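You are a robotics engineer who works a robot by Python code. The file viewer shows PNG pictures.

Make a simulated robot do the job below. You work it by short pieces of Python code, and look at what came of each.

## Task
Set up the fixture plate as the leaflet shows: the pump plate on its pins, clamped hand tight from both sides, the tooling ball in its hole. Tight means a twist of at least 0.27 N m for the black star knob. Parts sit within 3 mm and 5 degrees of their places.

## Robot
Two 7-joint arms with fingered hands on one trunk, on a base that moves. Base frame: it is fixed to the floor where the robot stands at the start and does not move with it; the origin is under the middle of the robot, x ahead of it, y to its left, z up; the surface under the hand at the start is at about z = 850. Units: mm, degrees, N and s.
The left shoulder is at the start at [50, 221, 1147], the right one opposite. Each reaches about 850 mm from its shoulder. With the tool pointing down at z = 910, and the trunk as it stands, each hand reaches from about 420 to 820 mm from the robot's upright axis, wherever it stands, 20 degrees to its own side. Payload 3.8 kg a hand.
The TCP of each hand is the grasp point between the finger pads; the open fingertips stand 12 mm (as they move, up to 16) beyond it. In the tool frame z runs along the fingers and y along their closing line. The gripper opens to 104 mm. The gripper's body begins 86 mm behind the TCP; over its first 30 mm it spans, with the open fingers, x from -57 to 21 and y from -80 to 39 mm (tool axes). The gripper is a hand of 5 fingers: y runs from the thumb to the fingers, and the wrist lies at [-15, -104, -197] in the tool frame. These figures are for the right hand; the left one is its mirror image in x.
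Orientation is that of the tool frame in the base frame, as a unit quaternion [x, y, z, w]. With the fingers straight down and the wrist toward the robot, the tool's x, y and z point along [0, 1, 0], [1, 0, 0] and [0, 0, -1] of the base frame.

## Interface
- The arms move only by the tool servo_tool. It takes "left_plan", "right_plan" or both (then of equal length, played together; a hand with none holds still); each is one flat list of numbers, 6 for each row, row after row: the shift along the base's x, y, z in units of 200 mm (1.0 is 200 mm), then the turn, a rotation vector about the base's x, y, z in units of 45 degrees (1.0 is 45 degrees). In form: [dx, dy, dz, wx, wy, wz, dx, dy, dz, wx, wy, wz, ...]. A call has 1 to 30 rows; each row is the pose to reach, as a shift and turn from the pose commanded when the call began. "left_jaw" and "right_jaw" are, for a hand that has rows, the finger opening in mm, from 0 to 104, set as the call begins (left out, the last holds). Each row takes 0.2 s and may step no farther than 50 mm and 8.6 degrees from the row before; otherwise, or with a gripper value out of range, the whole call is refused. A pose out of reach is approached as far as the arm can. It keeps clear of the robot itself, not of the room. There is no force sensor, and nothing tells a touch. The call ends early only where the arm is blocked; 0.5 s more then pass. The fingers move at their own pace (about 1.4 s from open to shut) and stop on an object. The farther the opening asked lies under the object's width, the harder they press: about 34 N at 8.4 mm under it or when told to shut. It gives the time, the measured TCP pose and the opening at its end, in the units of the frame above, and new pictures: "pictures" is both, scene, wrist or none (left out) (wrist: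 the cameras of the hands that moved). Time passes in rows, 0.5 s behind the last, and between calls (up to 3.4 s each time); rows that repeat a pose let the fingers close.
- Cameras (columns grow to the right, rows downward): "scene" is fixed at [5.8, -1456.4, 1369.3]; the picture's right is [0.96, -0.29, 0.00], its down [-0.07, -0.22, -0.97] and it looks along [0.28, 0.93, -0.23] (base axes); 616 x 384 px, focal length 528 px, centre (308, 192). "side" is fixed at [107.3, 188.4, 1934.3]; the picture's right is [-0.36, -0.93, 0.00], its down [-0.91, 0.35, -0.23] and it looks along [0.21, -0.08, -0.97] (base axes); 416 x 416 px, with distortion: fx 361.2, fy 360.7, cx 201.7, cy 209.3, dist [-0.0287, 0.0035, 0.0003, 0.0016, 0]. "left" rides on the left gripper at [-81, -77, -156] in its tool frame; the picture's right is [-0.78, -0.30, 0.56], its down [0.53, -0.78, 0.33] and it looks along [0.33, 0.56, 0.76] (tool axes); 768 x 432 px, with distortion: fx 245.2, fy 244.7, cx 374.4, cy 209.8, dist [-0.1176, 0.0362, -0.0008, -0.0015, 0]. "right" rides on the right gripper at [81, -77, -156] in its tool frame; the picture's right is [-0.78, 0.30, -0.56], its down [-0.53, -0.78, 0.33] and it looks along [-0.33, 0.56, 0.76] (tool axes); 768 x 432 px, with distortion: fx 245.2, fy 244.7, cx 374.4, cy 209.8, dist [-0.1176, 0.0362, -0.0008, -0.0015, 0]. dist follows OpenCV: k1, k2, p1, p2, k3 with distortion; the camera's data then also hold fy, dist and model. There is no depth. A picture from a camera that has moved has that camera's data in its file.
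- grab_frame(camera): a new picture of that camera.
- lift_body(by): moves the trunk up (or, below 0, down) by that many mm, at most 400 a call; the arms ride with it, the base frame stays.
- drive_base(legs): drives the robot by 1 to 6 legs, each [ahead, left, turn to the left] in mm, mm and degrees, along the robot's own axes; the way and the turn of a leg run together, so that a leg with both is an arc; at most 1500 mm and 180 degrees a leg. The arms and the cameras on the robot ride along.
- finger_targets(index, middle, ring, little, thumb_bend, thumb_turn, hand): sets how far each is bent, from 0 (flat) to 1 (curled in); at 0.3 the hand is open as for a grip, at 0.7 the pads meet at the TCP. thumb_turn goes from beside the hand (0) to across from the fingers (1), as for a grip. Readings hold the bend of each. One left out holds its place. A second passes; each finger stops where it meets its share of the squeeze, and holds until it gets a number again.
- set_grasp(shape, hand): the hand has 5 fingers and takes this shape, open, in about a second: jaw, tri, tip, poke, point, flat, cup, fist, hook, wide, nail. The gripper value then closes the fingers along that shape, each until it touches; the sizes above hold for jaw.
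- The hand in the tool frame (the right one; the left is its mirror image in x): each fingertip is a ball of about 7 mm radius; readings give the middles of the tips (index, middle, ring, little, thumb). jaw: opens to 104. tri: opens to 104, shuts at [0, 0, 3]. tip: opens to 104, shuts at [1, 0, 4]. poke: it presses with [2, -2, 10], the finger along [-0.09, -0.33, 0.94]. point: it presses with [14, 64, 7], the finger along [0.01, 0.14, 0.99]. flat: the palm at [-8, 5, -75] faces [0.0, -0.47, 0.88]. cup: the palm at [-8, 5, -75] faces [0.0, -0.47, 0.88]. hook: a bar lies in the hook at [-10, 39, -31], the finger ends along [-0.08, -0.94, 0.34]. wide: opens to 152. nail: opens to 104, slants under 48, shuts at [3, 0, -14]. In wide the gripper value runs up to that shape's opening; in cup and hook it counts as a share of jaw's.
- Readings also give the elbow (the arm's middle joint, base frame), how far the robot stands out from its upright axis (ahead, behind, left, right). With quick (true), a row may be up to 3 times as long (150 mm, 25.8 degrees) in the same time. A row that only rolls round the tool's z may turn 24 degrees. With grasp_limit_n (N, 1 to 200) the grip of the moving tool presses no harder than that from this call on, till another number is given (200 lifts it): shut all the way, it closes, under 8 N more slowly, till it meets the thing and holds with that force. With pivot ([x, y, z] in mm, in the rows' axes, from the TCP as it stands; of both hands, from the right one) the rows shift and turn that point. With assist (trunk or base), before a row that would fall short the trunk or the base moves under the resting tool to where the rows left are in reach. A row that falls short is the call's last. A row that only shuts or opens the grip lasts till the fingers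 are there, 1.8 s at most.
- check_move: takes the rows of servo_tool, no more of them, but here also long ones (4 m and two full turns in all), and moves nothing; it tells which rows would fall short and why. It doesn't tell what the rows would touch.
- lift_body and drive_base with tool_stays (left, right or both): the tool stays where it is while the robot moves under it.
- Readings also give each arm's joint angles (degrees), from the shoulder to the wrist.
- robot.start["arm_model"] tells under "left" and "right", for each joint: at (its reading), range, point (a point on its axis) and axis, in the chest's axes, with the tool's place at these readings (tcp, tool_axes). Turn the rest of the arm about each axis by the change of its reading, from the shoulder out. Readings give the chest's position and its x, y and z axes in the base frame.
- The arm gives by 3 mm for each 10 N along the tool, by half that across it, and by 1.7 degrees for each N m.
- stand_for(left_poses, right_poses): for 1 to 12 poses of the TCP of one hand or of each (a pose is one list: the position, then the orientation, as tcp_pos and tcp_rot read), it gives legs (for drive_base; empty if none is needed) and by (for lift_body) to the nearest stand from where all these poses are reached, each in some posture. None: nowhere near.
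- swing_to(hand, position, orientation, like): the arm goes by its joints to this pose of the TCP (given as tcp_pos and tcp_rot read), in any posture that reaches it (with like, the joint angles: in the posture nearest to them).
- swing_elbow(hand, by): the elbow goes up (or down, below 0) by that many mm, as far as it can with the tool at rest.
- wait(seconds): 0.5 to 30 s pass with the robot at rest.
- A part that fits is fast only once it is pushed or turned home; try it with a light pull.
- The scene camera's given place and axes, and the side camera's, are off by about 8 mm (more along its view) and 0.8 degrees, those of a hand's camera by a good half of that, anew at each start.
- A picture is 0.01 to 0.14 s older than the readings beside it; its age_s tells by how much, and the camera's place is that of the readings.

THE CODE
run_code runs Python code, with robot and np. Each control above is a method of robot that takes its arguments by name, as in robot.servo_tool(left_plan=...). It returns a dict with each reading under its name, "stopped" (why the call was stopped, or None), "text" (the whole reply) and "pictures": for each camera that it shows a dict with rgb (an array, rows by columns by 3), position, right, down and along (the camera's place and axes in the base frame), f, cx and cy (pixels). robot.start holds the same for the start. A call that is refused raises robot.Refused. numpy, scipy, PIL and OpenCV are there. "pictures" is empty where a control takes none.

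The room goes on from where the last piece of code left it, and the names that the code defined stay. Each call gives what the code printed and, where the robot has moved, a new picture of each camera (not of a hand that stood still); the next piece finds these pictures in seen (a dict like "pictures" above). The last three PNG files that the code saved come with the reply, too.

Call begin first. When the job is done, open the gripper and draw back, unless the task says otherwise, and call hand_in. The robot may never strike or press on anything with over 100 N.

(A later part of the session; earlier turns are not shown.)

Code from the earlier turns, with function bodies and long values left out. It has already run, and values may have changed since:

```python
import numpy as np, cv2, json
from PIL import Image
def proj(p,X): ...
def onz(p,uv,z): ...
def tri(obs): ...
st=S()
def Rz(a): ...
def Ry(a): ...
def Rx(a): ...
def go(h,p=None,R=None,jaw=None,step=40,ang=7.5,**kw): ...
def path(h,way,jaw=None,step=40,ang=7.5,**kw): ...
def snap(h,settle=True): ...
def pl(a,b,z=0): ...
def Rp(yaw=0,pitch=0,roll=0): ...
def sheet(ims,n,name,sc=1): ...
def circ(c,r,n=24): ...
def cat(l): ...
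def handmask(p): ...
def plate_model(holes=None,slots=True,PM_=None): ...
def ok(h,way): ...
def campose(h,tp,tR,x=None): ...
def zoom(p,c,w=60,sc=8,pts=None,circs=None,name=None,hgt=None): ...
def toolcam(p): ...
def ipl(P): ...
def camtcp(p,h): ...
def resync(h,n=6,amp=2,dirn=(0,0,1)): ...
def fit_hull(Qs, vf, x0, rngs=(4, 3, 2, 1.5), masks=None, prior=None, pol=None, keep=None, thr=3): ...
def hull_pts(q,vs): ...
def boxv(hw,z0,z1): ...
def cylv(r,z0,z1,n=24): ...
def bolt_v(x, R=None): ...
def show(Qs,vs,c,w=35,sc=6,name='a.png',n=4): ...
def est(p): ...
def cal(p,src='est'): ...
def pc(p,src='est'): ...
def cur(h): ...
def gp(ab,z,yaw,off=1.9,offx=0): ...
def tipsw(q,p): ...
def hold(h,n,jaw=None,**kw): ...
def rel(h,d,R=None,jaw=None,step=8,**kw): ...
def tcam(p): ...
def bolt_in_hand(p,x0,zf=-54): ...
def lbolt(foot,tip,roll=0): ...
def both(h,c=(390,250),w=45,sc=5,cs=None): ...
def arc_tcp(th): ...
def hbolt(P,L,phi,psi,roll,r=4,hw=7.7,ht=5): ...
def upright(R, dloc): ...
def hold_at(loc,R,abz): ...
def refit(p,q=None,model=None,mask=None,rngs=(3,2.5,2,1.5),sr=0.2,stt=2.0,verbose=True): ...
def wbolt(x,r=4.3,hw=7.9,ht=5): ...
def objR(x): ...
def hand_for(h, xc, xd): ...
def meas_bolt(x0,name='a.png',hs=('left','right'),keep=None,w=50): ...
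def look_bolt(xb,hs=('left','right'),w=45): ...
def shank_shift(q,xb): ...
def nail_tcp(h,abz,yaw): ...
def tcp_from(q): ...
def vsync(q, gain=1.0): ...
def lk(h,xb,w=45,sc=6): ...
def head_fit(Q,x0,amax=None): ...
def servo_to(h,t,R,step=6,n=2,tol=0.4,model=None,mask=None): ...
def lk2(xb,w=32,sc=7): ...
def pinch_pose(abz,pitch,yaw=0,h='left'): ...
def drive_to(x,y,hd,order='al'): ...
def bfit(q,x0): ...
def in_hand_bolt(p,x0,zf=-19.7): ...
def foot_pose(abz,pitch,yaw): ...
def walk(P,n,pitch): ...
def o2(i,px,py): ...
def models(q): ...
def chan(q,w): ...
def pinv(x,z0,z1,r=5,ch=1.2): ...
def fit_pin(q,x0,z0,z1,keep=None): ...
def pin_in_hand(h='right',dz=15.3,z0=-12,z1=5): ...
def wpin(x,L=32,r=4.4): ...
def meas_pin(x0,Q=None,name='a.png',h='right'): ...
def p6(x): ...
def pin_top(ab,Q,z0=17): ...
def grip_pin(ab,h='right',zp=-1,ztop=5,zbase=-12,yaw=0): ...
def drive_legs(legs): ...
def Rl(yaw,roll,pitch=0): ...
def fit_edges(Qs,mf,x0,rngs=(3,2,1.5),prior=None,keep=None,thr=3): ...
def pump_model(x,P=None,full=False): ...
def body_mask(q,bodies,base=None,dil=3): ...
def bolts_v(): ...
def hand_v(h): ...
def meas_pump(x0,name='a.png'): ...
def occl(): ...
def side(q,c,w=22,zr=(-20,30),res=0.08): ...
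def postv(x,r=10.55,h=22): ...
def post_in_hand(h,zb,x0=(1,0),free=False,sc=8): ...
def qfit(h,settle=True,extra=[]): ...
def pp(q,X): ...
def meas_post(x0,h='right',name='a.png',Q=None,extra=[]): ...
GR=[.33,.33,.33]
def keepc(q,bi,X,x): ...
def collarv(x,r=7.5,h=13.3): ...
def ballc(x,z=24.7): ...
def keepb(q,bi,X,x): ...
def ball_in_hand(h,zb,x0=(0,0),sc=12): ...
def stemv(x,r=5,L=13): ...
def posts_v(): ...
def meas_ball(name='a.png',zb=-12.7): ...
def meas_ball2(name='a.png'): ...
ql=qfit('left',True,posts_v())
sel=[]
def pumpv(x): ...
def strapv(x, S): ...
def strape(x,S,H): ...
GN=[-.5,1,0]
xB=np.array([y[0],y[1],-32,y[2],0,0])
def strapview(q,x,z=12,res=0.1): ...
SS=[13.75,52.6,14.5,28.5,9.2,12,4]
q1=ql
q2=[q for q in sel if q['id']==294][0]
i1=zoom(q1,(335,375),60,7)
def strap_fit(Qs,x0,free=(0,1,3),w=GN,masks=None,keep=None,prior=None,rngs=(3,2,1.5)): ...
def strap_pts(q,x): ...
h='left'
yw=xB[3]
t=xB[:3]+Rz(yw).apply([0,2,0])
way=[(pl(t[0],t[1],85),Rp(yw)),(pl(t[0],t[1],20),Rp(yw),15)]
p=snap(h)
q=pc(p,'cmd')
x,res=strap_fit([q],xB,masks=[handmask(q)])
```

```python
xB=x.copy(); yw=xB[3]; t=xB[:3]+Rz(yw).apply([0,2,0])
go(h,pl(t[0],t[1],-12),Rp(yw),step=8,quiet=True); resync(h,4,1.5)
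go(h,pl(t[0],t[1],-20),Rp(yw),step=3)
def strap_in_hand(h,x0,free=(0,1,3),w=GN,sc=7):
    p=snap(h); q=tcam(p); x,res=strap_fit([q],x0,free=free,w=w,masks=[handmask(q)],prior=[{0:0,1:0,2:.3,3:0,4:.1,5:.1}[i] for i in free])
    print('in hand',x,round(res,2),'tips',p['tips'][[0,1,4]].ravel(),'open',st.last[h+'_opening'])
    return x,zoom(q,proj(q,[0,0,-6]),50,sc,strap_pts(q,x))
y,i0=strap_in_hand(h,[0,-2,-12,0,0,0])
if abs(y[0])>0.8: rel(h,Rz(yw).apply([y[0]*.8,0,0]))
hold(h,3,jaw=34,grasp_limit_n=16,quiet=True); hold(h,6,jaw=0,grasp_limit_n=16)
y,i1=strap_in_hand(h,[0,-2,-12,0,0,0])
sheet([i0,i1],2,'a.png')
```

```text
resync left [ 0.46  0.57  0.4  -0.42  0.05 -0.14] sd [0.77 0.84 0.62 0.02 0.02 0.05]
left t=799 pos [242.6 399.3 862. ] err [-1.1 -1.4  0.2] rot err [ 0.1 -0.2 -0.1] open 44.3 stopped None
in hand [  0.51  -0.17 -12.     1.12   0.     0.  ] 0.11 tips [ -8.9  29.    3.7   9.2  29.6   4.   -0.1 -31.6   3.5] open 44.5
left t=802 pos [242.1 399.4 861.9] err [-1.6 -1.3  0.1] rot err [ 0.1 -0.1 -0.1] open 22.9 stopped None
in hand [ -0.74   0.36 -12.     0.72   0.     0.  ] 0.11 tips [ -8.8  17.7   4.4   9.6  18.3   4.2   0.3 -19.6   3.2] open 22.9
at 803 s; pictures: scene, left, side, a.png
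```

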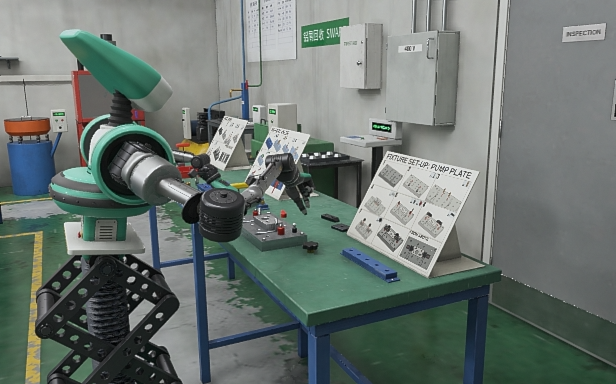

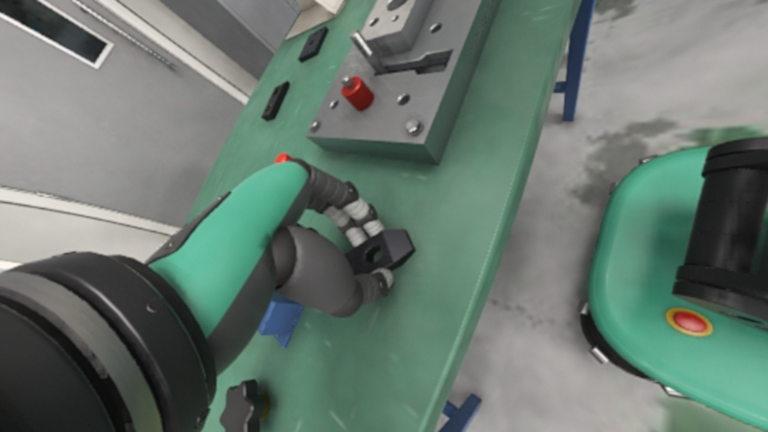

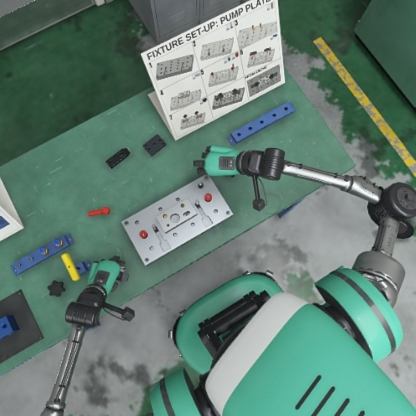

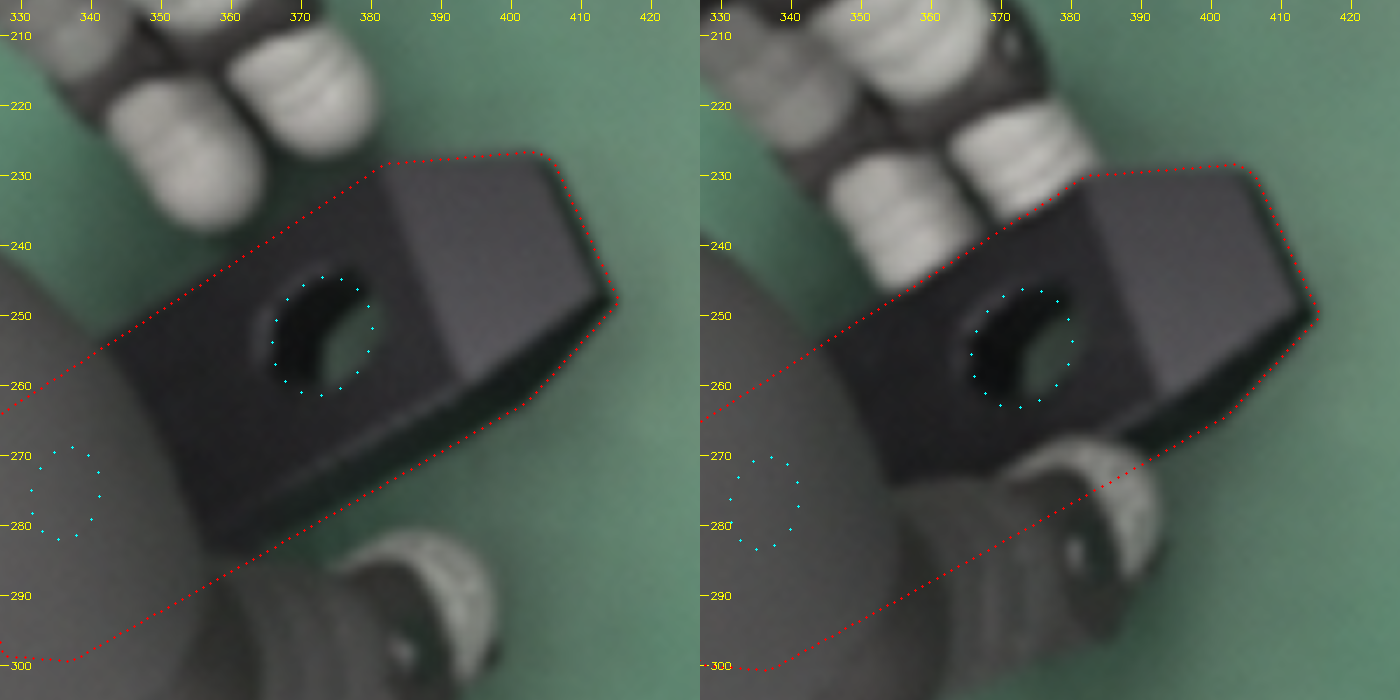

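```python
rel(h,[0,0,8],step=2.5); y1,i0=strap_in_hand(h,y,free=(0,1,2,3,4,5))
rel(h,[-4,-8,30],step=8); y2,i1=strap_in_hand(h,y1,free=(0,1,2,3,4,5))
sheet([i0,i1],2,'a.png')
if abs(y2[5])>6 or abs(y2[4])>8: raise RuntimeError('tilted')
way=[(pl(-60,200,90),Rp(yw)),(pl(-10,90,95),Rp(0)),(pl(0.7,71.3,90),Rp(-0.7))]
print(ok(h,way)); path(h,way,step=20,ang=5)
go(h,pl(0.7,71.3,68),Rp(-0.7),step=6,quiet=True); resync(h,4,1.5)
for t,R in [((130,-40,50),Rp(70,0,20)),((130,-40,50),Rp(70,0,35)),((150,-20,40),Rp(60,0,35))]: print(ipl(campose('right',pl(*t),R)[0]))
```

```text
left t=804 pos [243.6 401.  870. ] err [-0.1  0.3  0.2] rot err [ 0.1 -0.1 -0.1] open 22.6 stopped None
in hand [ -1.1   -0.65 -11.3    0.21  -0.9    5.22] 0.07 tips [ -8.8  17.7   4.4   9.6  18.3   4.2   0.3 -19.6   3.2] open 22.6
left t=806 pos [242.1 391.9 898.9] err [ 1.  -0.2 -0.9] rot err [ 0.1 -0.1 -0.1] open 22.5 stopped None
in hand [ -1.05  -0.21 -11.37  -1.4    1.17   4.57] 0.09 tips [ -8.8  17.7   4.4   9.6  18.3   4.2   1.6 -20.3   3.5] open 22.5
True
left t=810 pos [331.  245.3 971.2] err [ 0.4 -2.6 -0.6] rot err [ 0.2  0.4 -0. ] open 22.4 stopped None
resync left [-0.88 -1.14 -1.16  0.17  0.38  0.02] sd [0.51 0.65 0.77 0.06 0.04 0.05]
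[  17.   -140.29  181.82]
[  17.   -170.99  151.38]
[  30.18 -134.31  153.06]
at 813 s; pictures: scene, left, side, a.png
```

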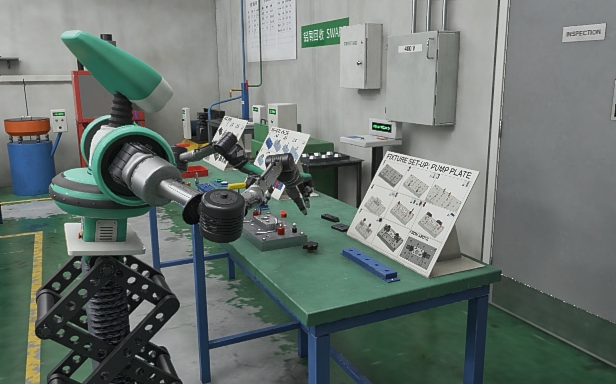

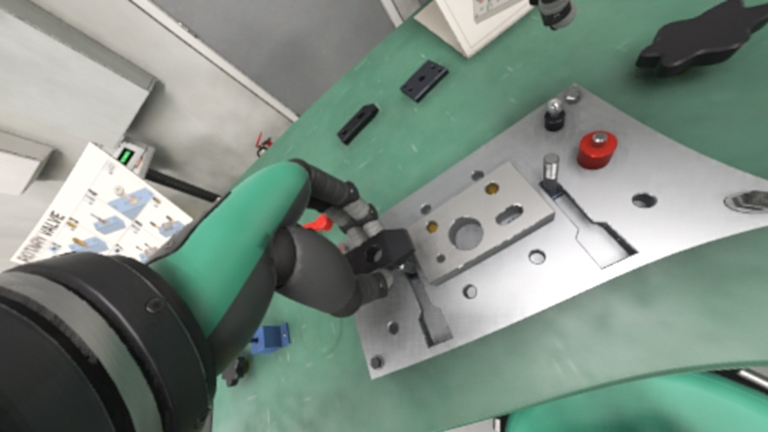

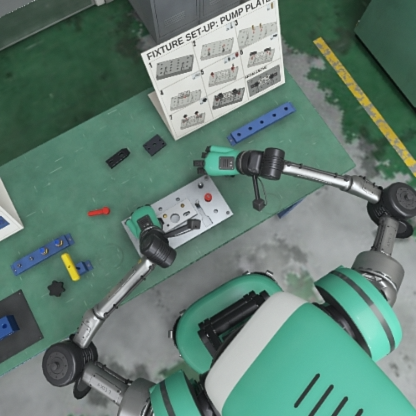

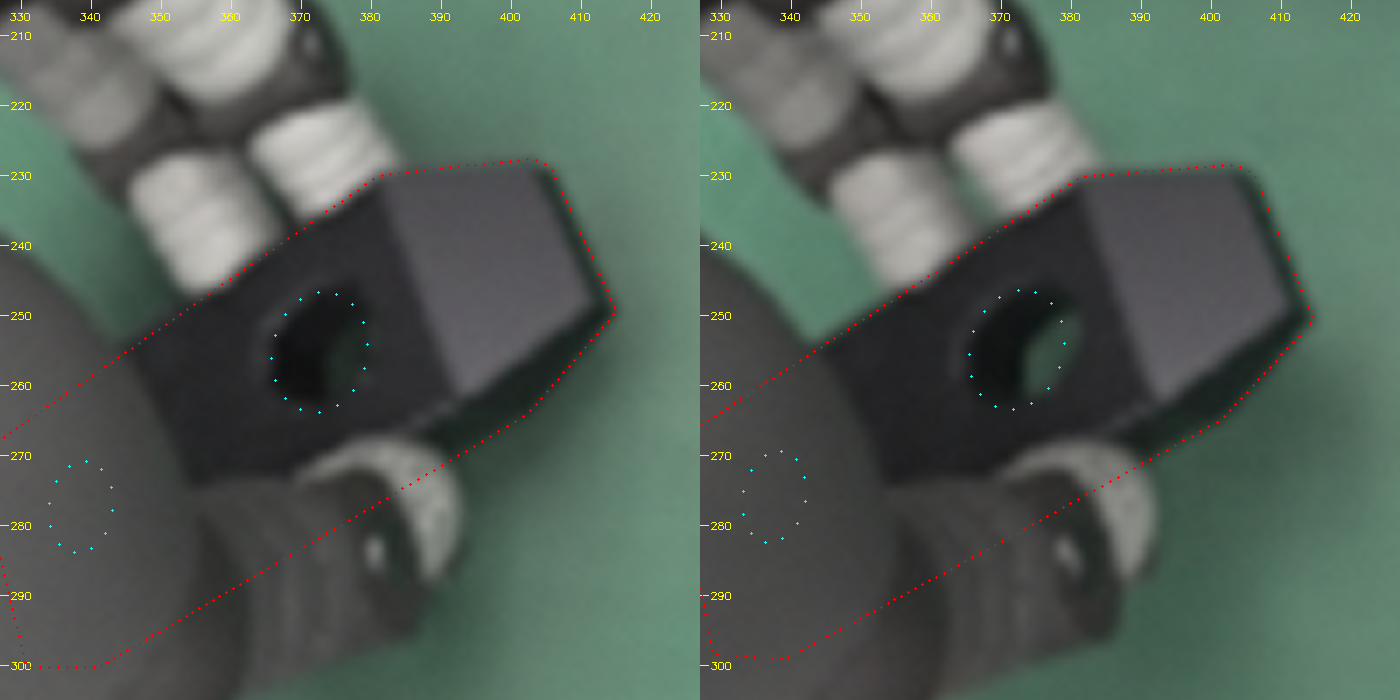

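```python
way=[(pl(70,-105,85),Rp(80,-30))]
print(ok('right',way),ipl(campose('right',*way[0])[0])); path('right',way,step=20,ang=5)
def strap_mask(q,h):
    m=handmask(q)
    if q['h']!=h:
        # the holding hand's thumb and fingers, from the readings
        p,R=st.cmd[h]; T=np.array(st.last[h+'_fingertips'])
        for i,d in((0,[0,22,-22]),(1,[0,22,-22]),(4,[0,-14,-26])):
            c0=ipl(p+R.apply(T[i])); c1=ipl(p+R.apply(T[i]+np.array(d)*2))
            if np.linalg.norm(c0-q['position'])<np.linalg.norm(ipl(p)-q['position']):
                u0,u1=proj(q,c0),proj(q,c1); r=245*9/np.linalg.norm(c0-q['position'])*1.25
                cv2.line(m,tuple(int(v) for v in u0),tuple(int(v) for v in u1),1,int(2*r))
    return m
def meas_strap(x0,h='left',name='a.png',extra=[]):
    o='left' if h=='right' else 'right'; ex=posts_v()+strapv(x0,SS)+extra
    Q=[qfit(h,True,ex),qfit(o,False,ex)]
    x,res=strap_fit(Q,x0,free=range(6),w=GR,masks=[strap_mask(q,h) for q in Q],prior=[.02,.02,.05,.02,.1,.05])
    print('strap',x,round(res,2),'heel hole',x[:3]+objR(x).apply([0,38.2,0]),'tcp',tcp_from(Q[0])[0],'cmd',cur(h),'open',st.last[h+'_opening'])
    ims=[zoom(q,proj(q,x[:3]+objR(x).apply([0,5,-5])),50,8,strap_pts(q,x)+[pp(q,plate_model()[0])]) for q in Q]
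    if name: sheet(ims,2,name)
    return x,Q,ims
x,Q,ims=meas_strap([-0.5,71,56,0,0,4.5])
```

```text
True [ -98.07 -173.03  170.61]
right t=815 pos [429.1  84.8 965.4] err [ 0.6 -0.9 -1.4] rot err [-0.2  0.   0.1] open 23.9 stopped None
strap [-1.03 68.83 55.54 -0.11  0.39  3.28] 0.18 heel hole [ -0.97 106.97  53.35] tcp [-0.02 69.78 66.95] cmd [-0.36 70.32 66.84] open 21.5
at 816 s; pictures: scene, right, side, a.png
```

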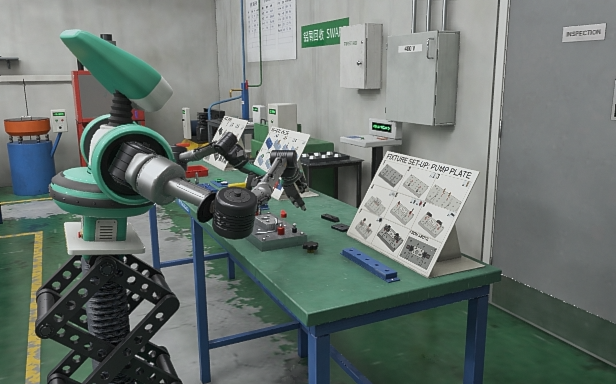

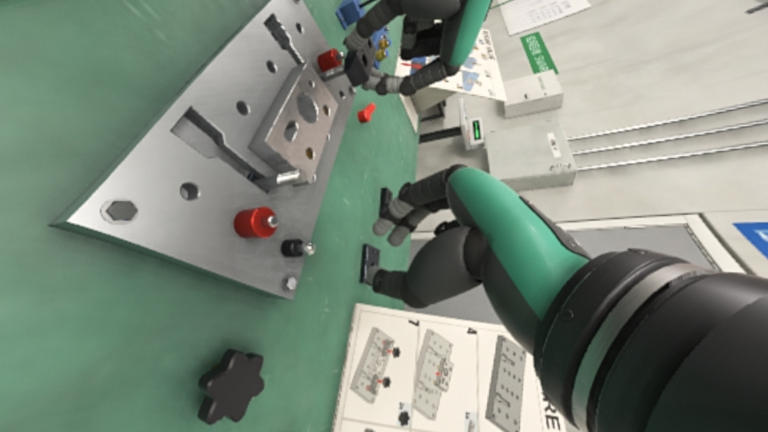

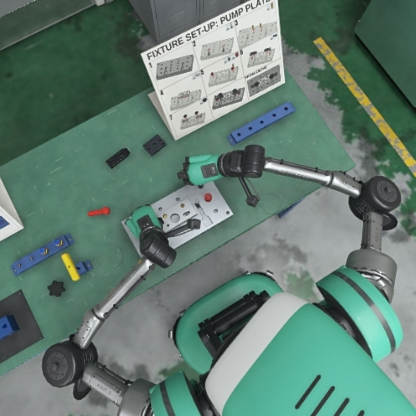

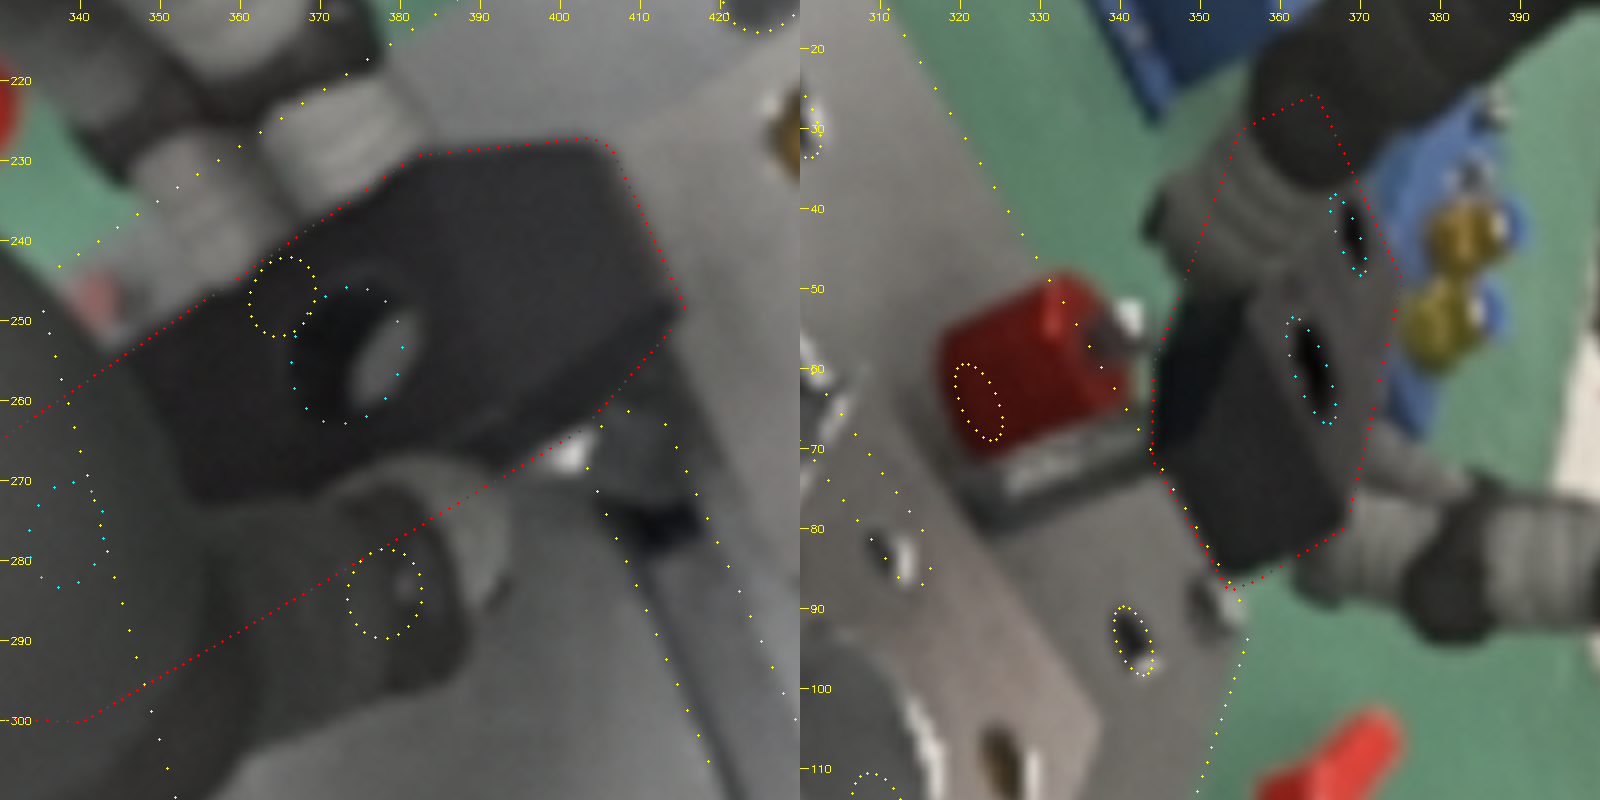

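```python
def boltv(x,r=4.75,z0=22,z1=44):
    # x=[a,b at top, tilt_a, tilt_b]
    M=Ry(x[2])*Rx(-x[3]); v=np.vstack([cylv(r,z0-z1,-0.7),circ([0,0,0],r-0.7,24)[0]])
    return [np.array([x[0],x[1],z1])+M.apply(v)]
ims=[]
for sg,ids in((1,(269,281,314,323,312)),(-1,(269,270,281,312,314,324))):
    Qb=[q for q in sel if q['id'] in ids]
    xb,res=fit_hull([chan(q,GR) for q in Qb],lambda x:boltv(x,x[4],24,x[5]),[0,sg*71.6,0,0,4.75,44],rngs=(2,1.5,1.2),prior=[0,0,.1,.1,.5,.1],keep=lambda q,bi,X,x:X[:,2]>25); print(sg,xb,res)
    ims+=[zoom(q,proj(q,[0,sg*71.6,32]),25,6,[hull_pts(q,boltv(xb,xb[4],24,xb[5])[0])]) for q in Qb]
sheet(ims,6,'a.png')
```

```text
1 [ 0.55 71.65 -0.11 -1.09  4.96 43.2 ] 0.2529752715291285
-1 [  0.95 -72.03  -0.3   -1.65   4.61  43.47] 0.2901821974860039
at 816 s; pictures: a.png
```

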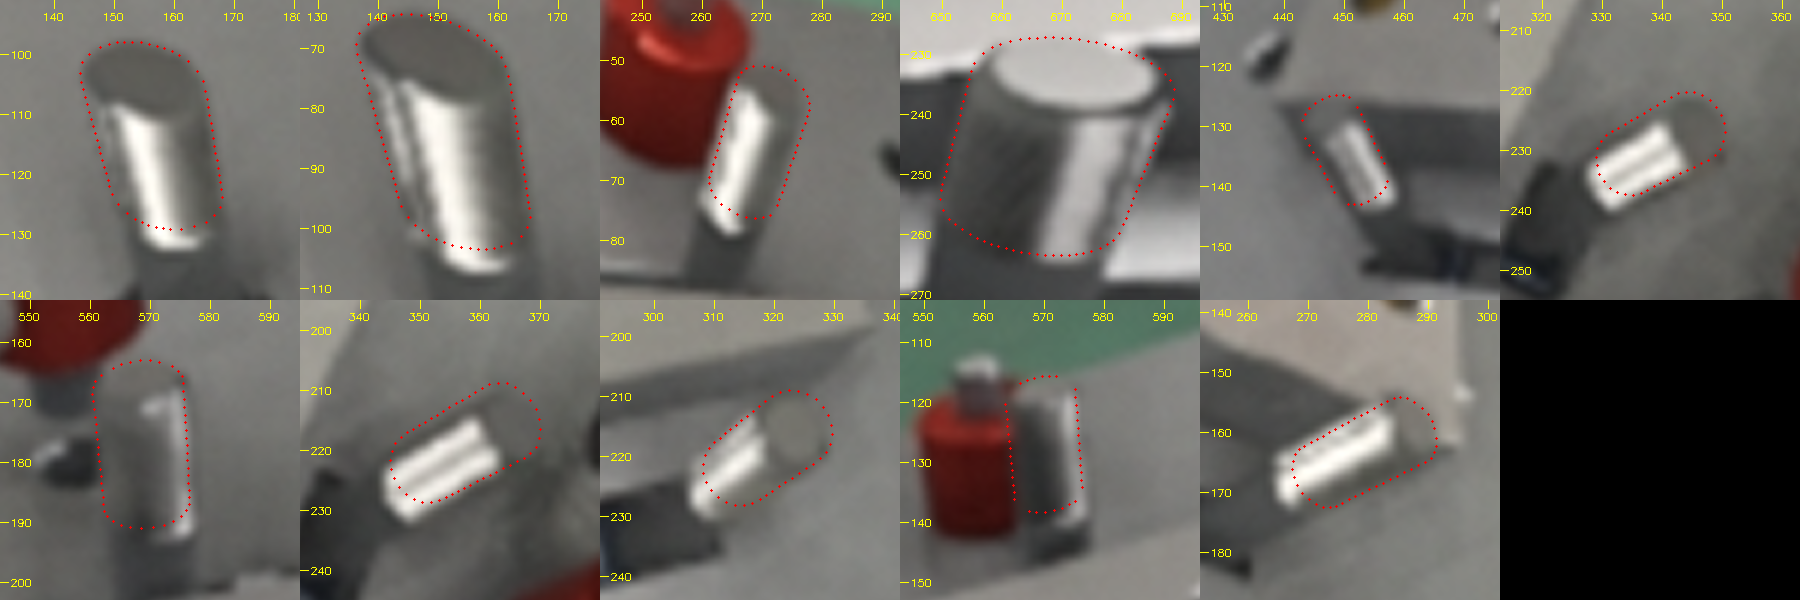

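```python
xd=np.array([0.4,71.8,47,0,0,0]); t,R=hand_for('left',x,xd); go('left',t,R,step=3,ang=1.5)
x,Q,ims=meas_strap(xd)
```

```text
left t=817 pos [330.8 250.1 940.8] err [0.1 0.8 0.7] rot err [ 0.1 -0.1 -0.1] open 21.6 stopped None
code96:23: RuntimeWarning: invalid value encountered in cast
  for v in bodies: cv2.fillConvexPoly(mm,cv2.convexHull(np.round(proj(q,v)).astype(np.int32)),1)
strap [ 0.77 73.52 47.56  0.21 -0.15  0.17] 0.24 heel hole [  0.63 111.72  47.45] tcp [ 1.63 73.66 58.85] cmd [ 1.   72.65 58.37] open 21.6
at 818 s; pictures: scene, left, side, a.png
```

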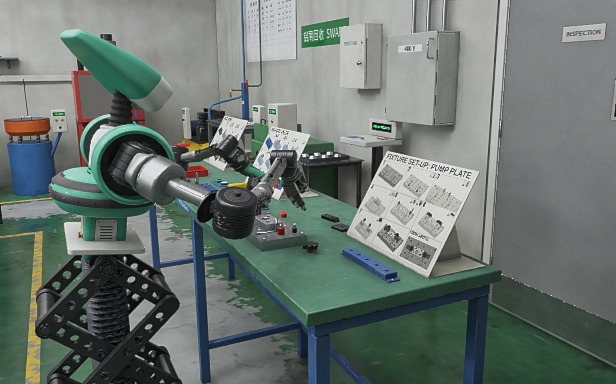

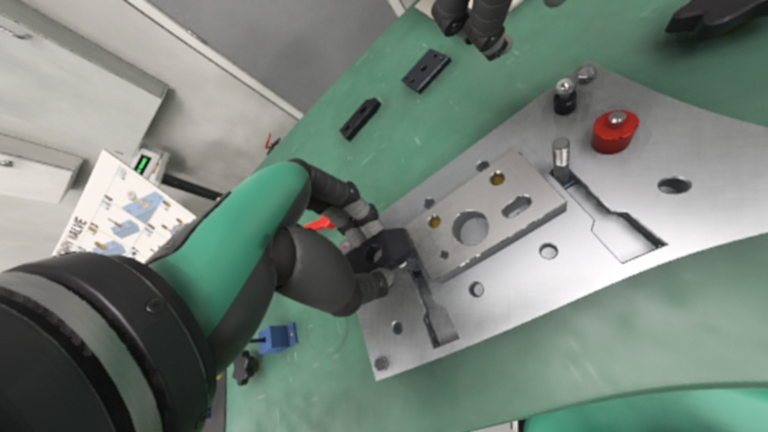

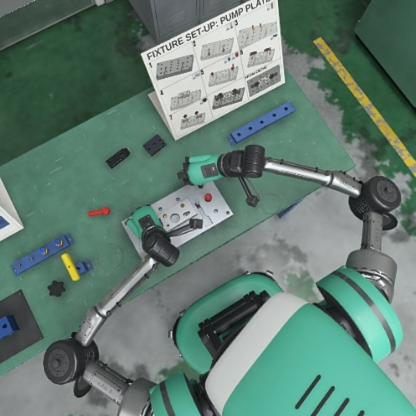

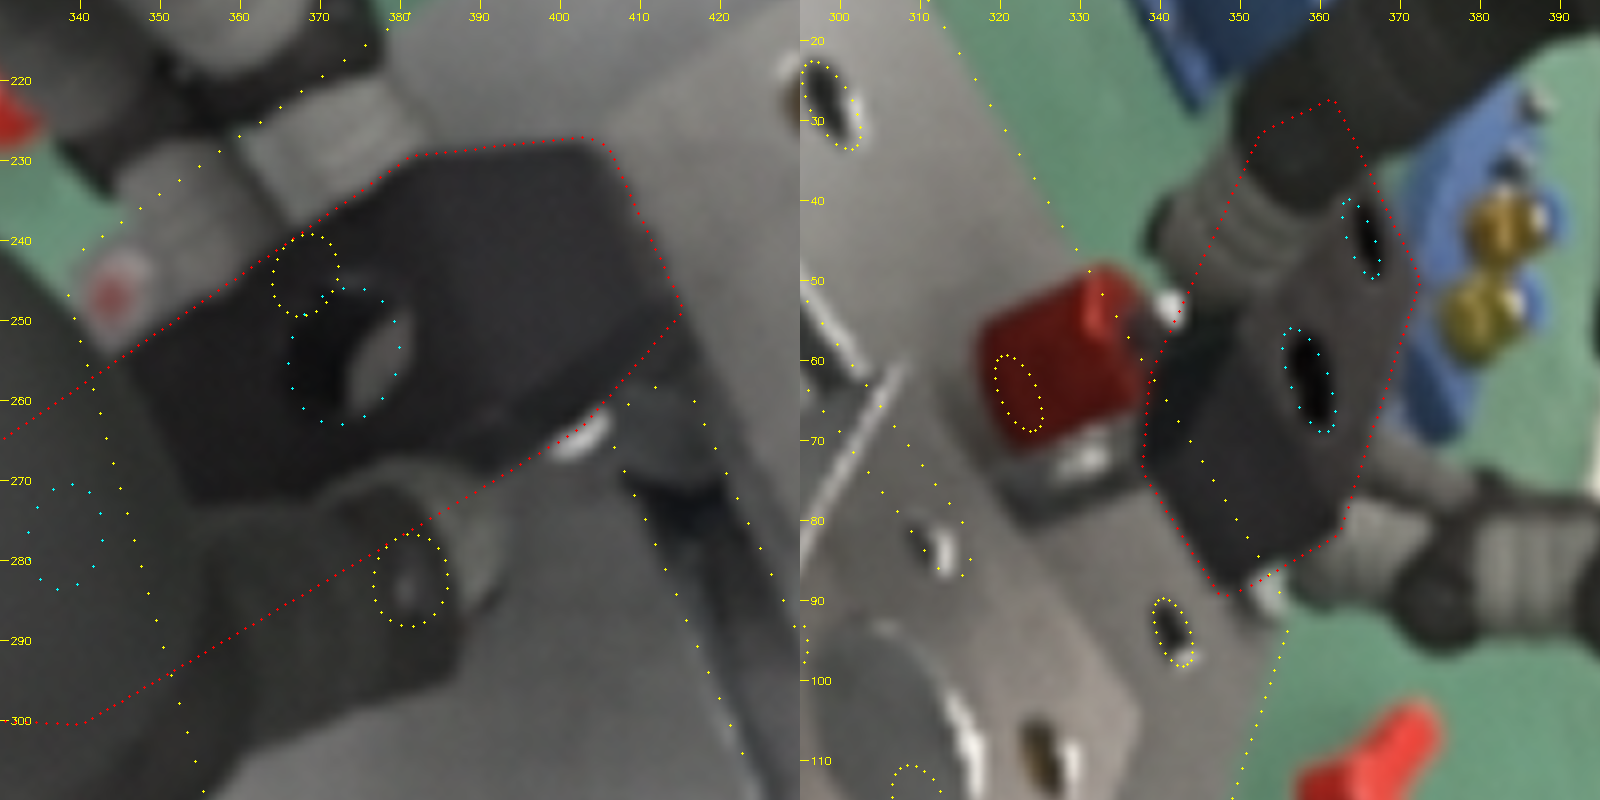

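```python
rel('left',[-0.3,-1.3,-1],step=2,quiet=True)
x,Q,ims0=meas_strap([0.4,72,46.5,0,0,0],name=None)
e=np.array([0.4,71.8])-x[:2]
if abs(e[0])>0.9 or abs(e[1])>1.5: raise RuntimeError('off')
rel('left',[e[0]*.5,e[1]*.5,34.5-x[2]],step=1.5)
x,Q,ims=meas_strap([0.4,72,34.5,0,0,0],name=None)
sheet(ims0+ims,2,'a.png',0.8)
```

```text
strap [ 0.73 71.79 46.51  0.06  0.56 -0.07] 0.2 heel hole [  0.69 109.99  46.55] tcp [ 1.63 71.58 57.81] cmd [ 0.7  71.35 57.37] open 21.6
left t=821 pos [331.1 249.1 928.2] err [0.7 1.2 1.1] rot err [ 0.1 -0.1 -0.1] open 21.6 stopped None
strap [ 0.49 72.27 33.99 -2.49 -0.07  0.44] 0.15 heel hole [  2.15 110.43  33.7 ] tcp [ 1.19 71.64 45.67] cmd [ 0.53 71.35 45.37] open 21.6
at 821 s; pictures: scene, left, side, a.png
```

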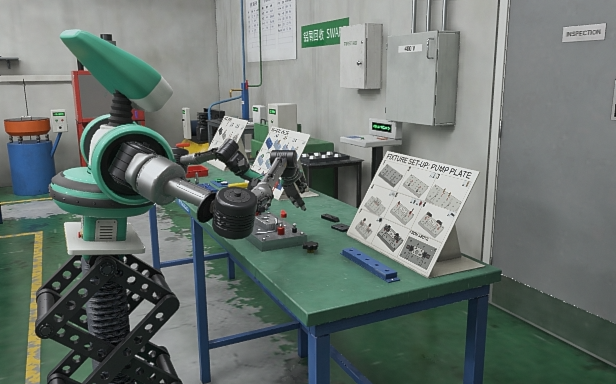

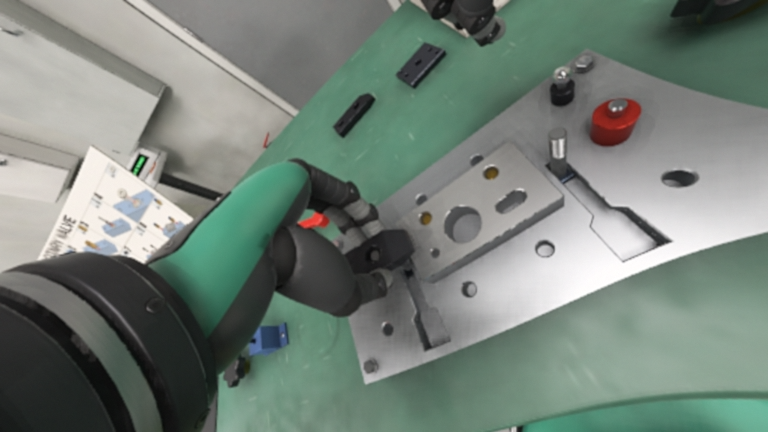

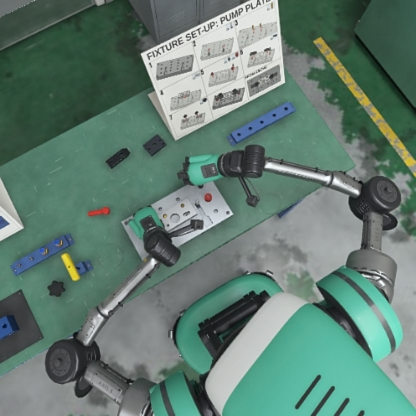

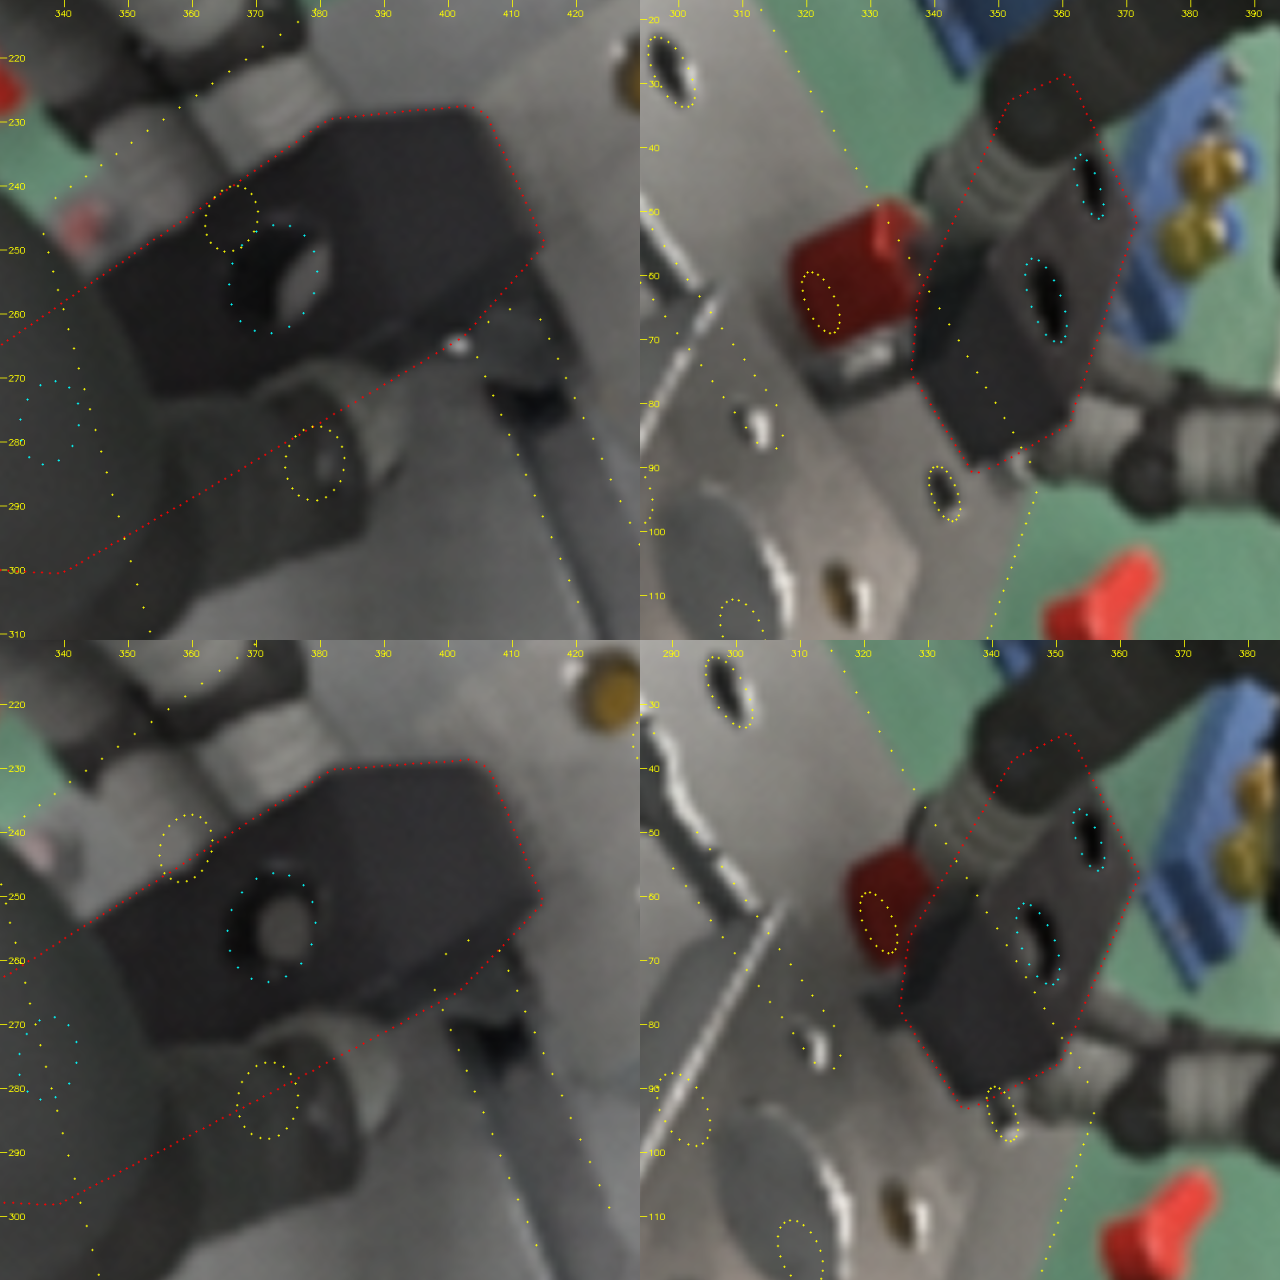

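```python
xc=x.copy(); xc[4:]=0; xd=np.array([0.3,72,34,0.3,0,0]); t,R=hand_for('left',xc,xd); go('left',t,R,step=2,ang=1.2)
x,Q,ims=meas_strap(xd)
```

```text
left t=822 pos [331.7 247.1 927.9] err [ 1.4 -0.6  0.8] rot err [-0.1 -0.1 -0. ] open 21.7 stopped None
strap [ 1.16 70.67 34.16  1.74  0.46  0.79] 0.15 heel hole [  0.   108.85  33.64] tcp [ 1.98 70.49 45.49] cmd [ 0.38 71.09 45.38] open 21.7
at 823 s; pictures: scene, side, a.png
```

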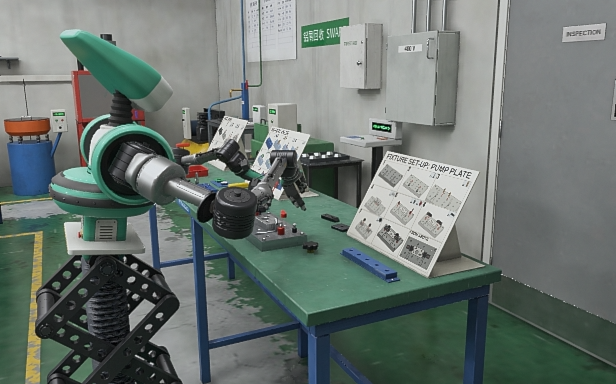

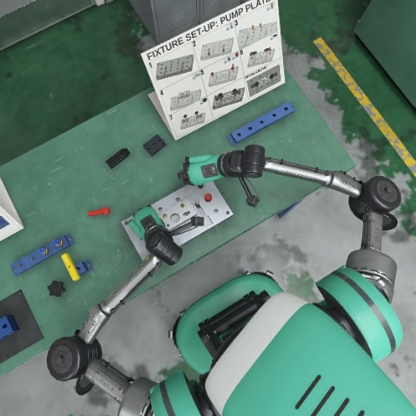

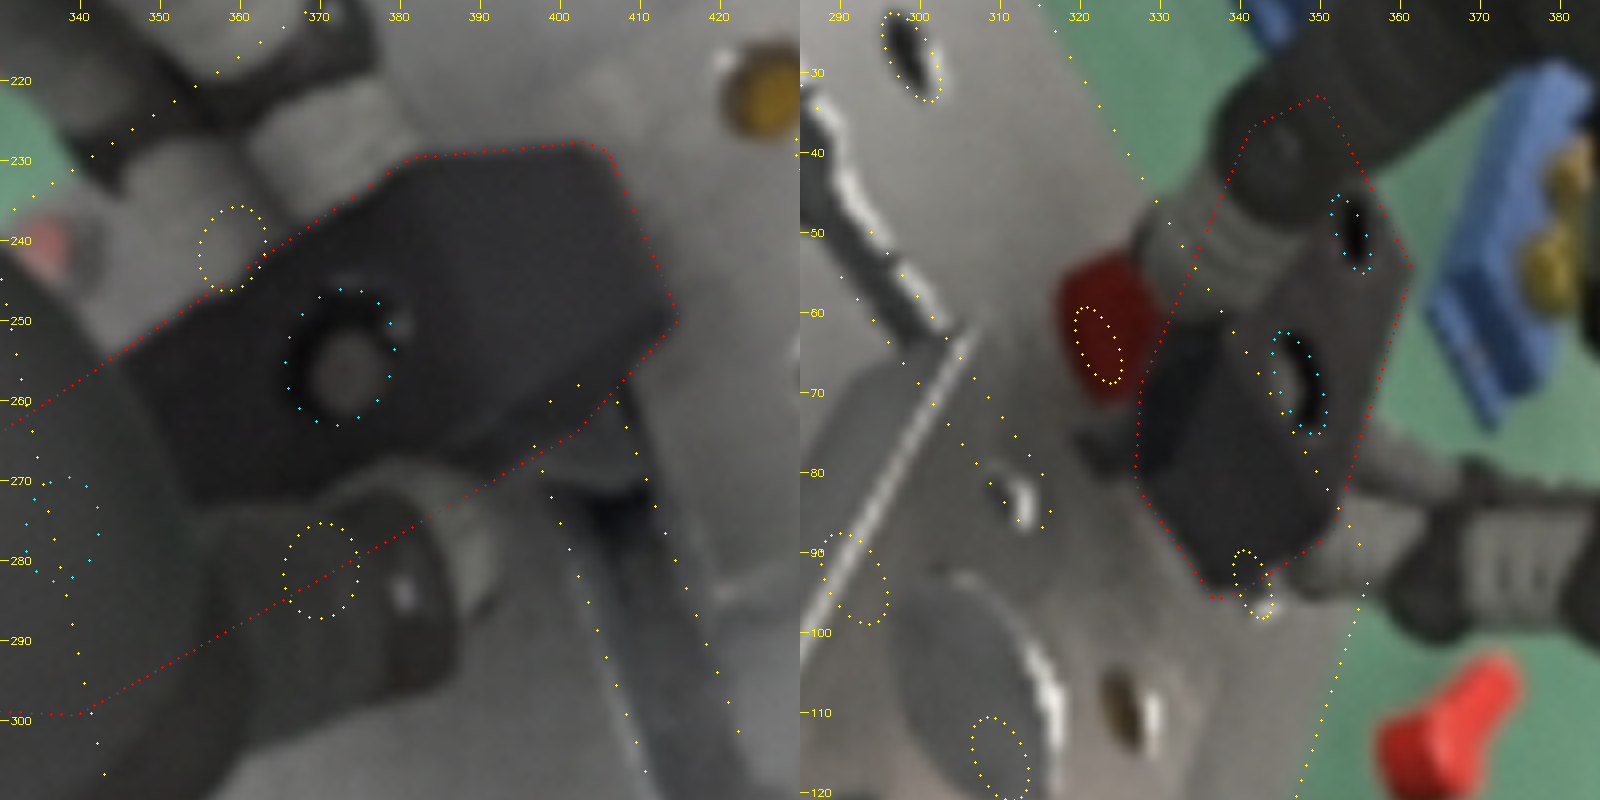

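```python
rel('left',[-0.4,0.8,0],step=2,quiet=True)
rel('left',[0,0,-7],step=1.2)
x,Q,ims=meas_strap([0.5,71.6,27,1,0,0.5])
```

```text
left t=825 pos [329.1 248.5 920.9] err [-0.7  0.1  0.8] rot err [-0.1 -0.1 -0. ] open 21.7 stopped None
strap [-0.93 71.85 26.5   1.77 -0.18  0.61] 0.14 heel hole [ -2.11 110.03  26.09] tcp [-0.23 71.51 38.22] cmd [-0.02 71.89 38.38] open 21.7
at 825 s; pictures: scene, left, side, a.png
```

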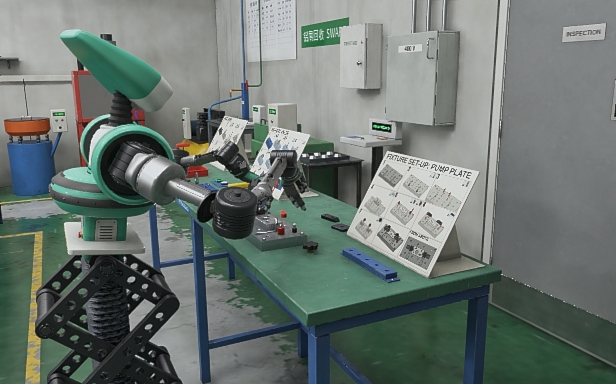

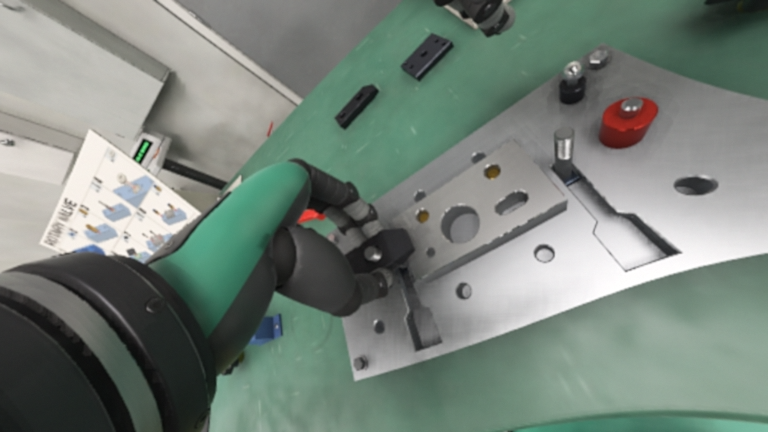

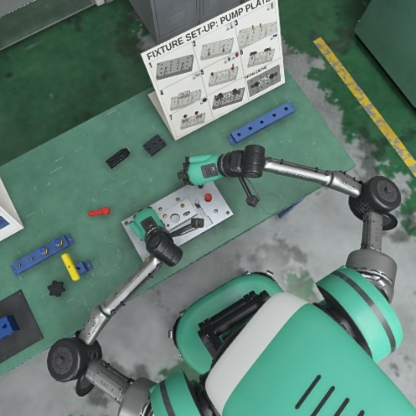

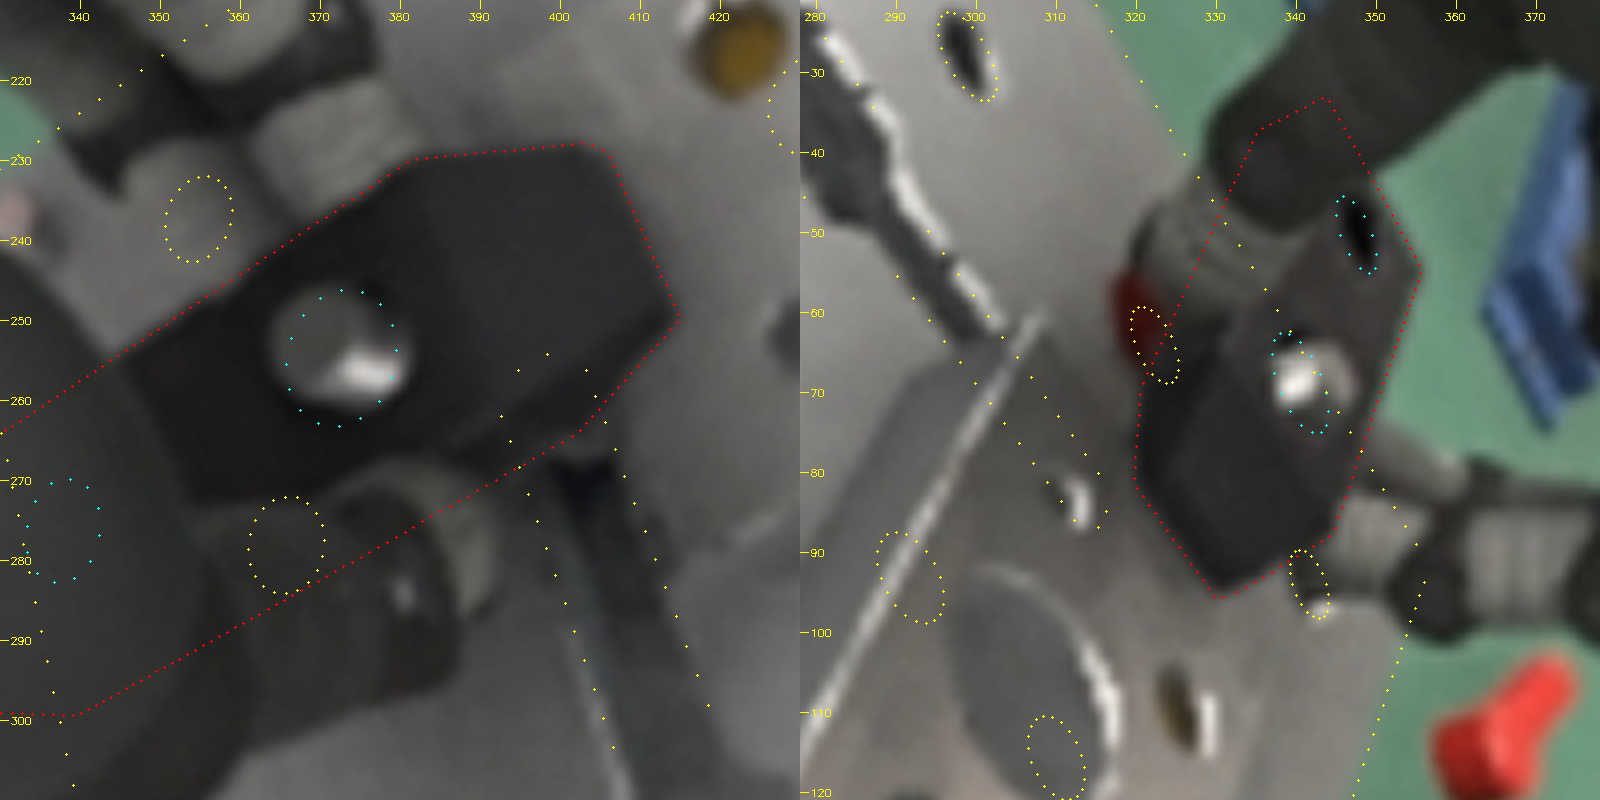

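```python
xc=x.copy(); xc[4:]=0; t,R=hand_for('left',xc,np.array([-0.1,71.8,25,0.5,0,0])); go('left',t,R,step=1.5,ang=1.2,quiet=True)
rel('left',[0,0,-3.3],step=1.1)
x,Q,ims0=meas_strap([0,71.8,22,0.5,0,0],name=None)
if x[2]>23.3: raise RuntimeError('high')
hold('left',5,jaw=42); rel('left',[0,0,10],step=3,quiet=True); rel('left',[0,0,40],step=10)
x,Q,ims=meas_strap([0,71.8,22,0.5,0,0],name=None)
sheet(ims0+ims,2,'a.png',0.8)
```

```text
left t=827 pos [330.7 248.1 915.8] err [ 0.1 -0.3  0.5] rot err [-0.2 -0.1  0. ] open 21.7 stopped None
strap [ 0.36 72.52 22.56 -0.14  0.28  0.8 ] 0.14 heel hole [  0.45 110.72  22.02] tcp [ 1.02 71.98 34.12] cmd [ 0.82 71.81 33.57] open 21.7
left t=830 pos [332.  249.6 915.7] err [1.4 1.2 0.4] rot err [-0.2 -0.1  0.1] open 40.6 stopped None
left t=832 pos [332.2 247.8 967.1] err [ 1.6 -0.6  1.8] rot err [-0.  -0.1 -0. ] open 40.6 stopped None
strap [ 0.25 72.66 22.44 -0.25 -0.28  0.74] 0.15 heel hole [  0.42 110.85  21.94] tcp [ 1.59 71.16 83.58] cmd [ 0.82 71.81 83.57] open 40.6
at 833 s; pictures: scene, left, side, a.png
```

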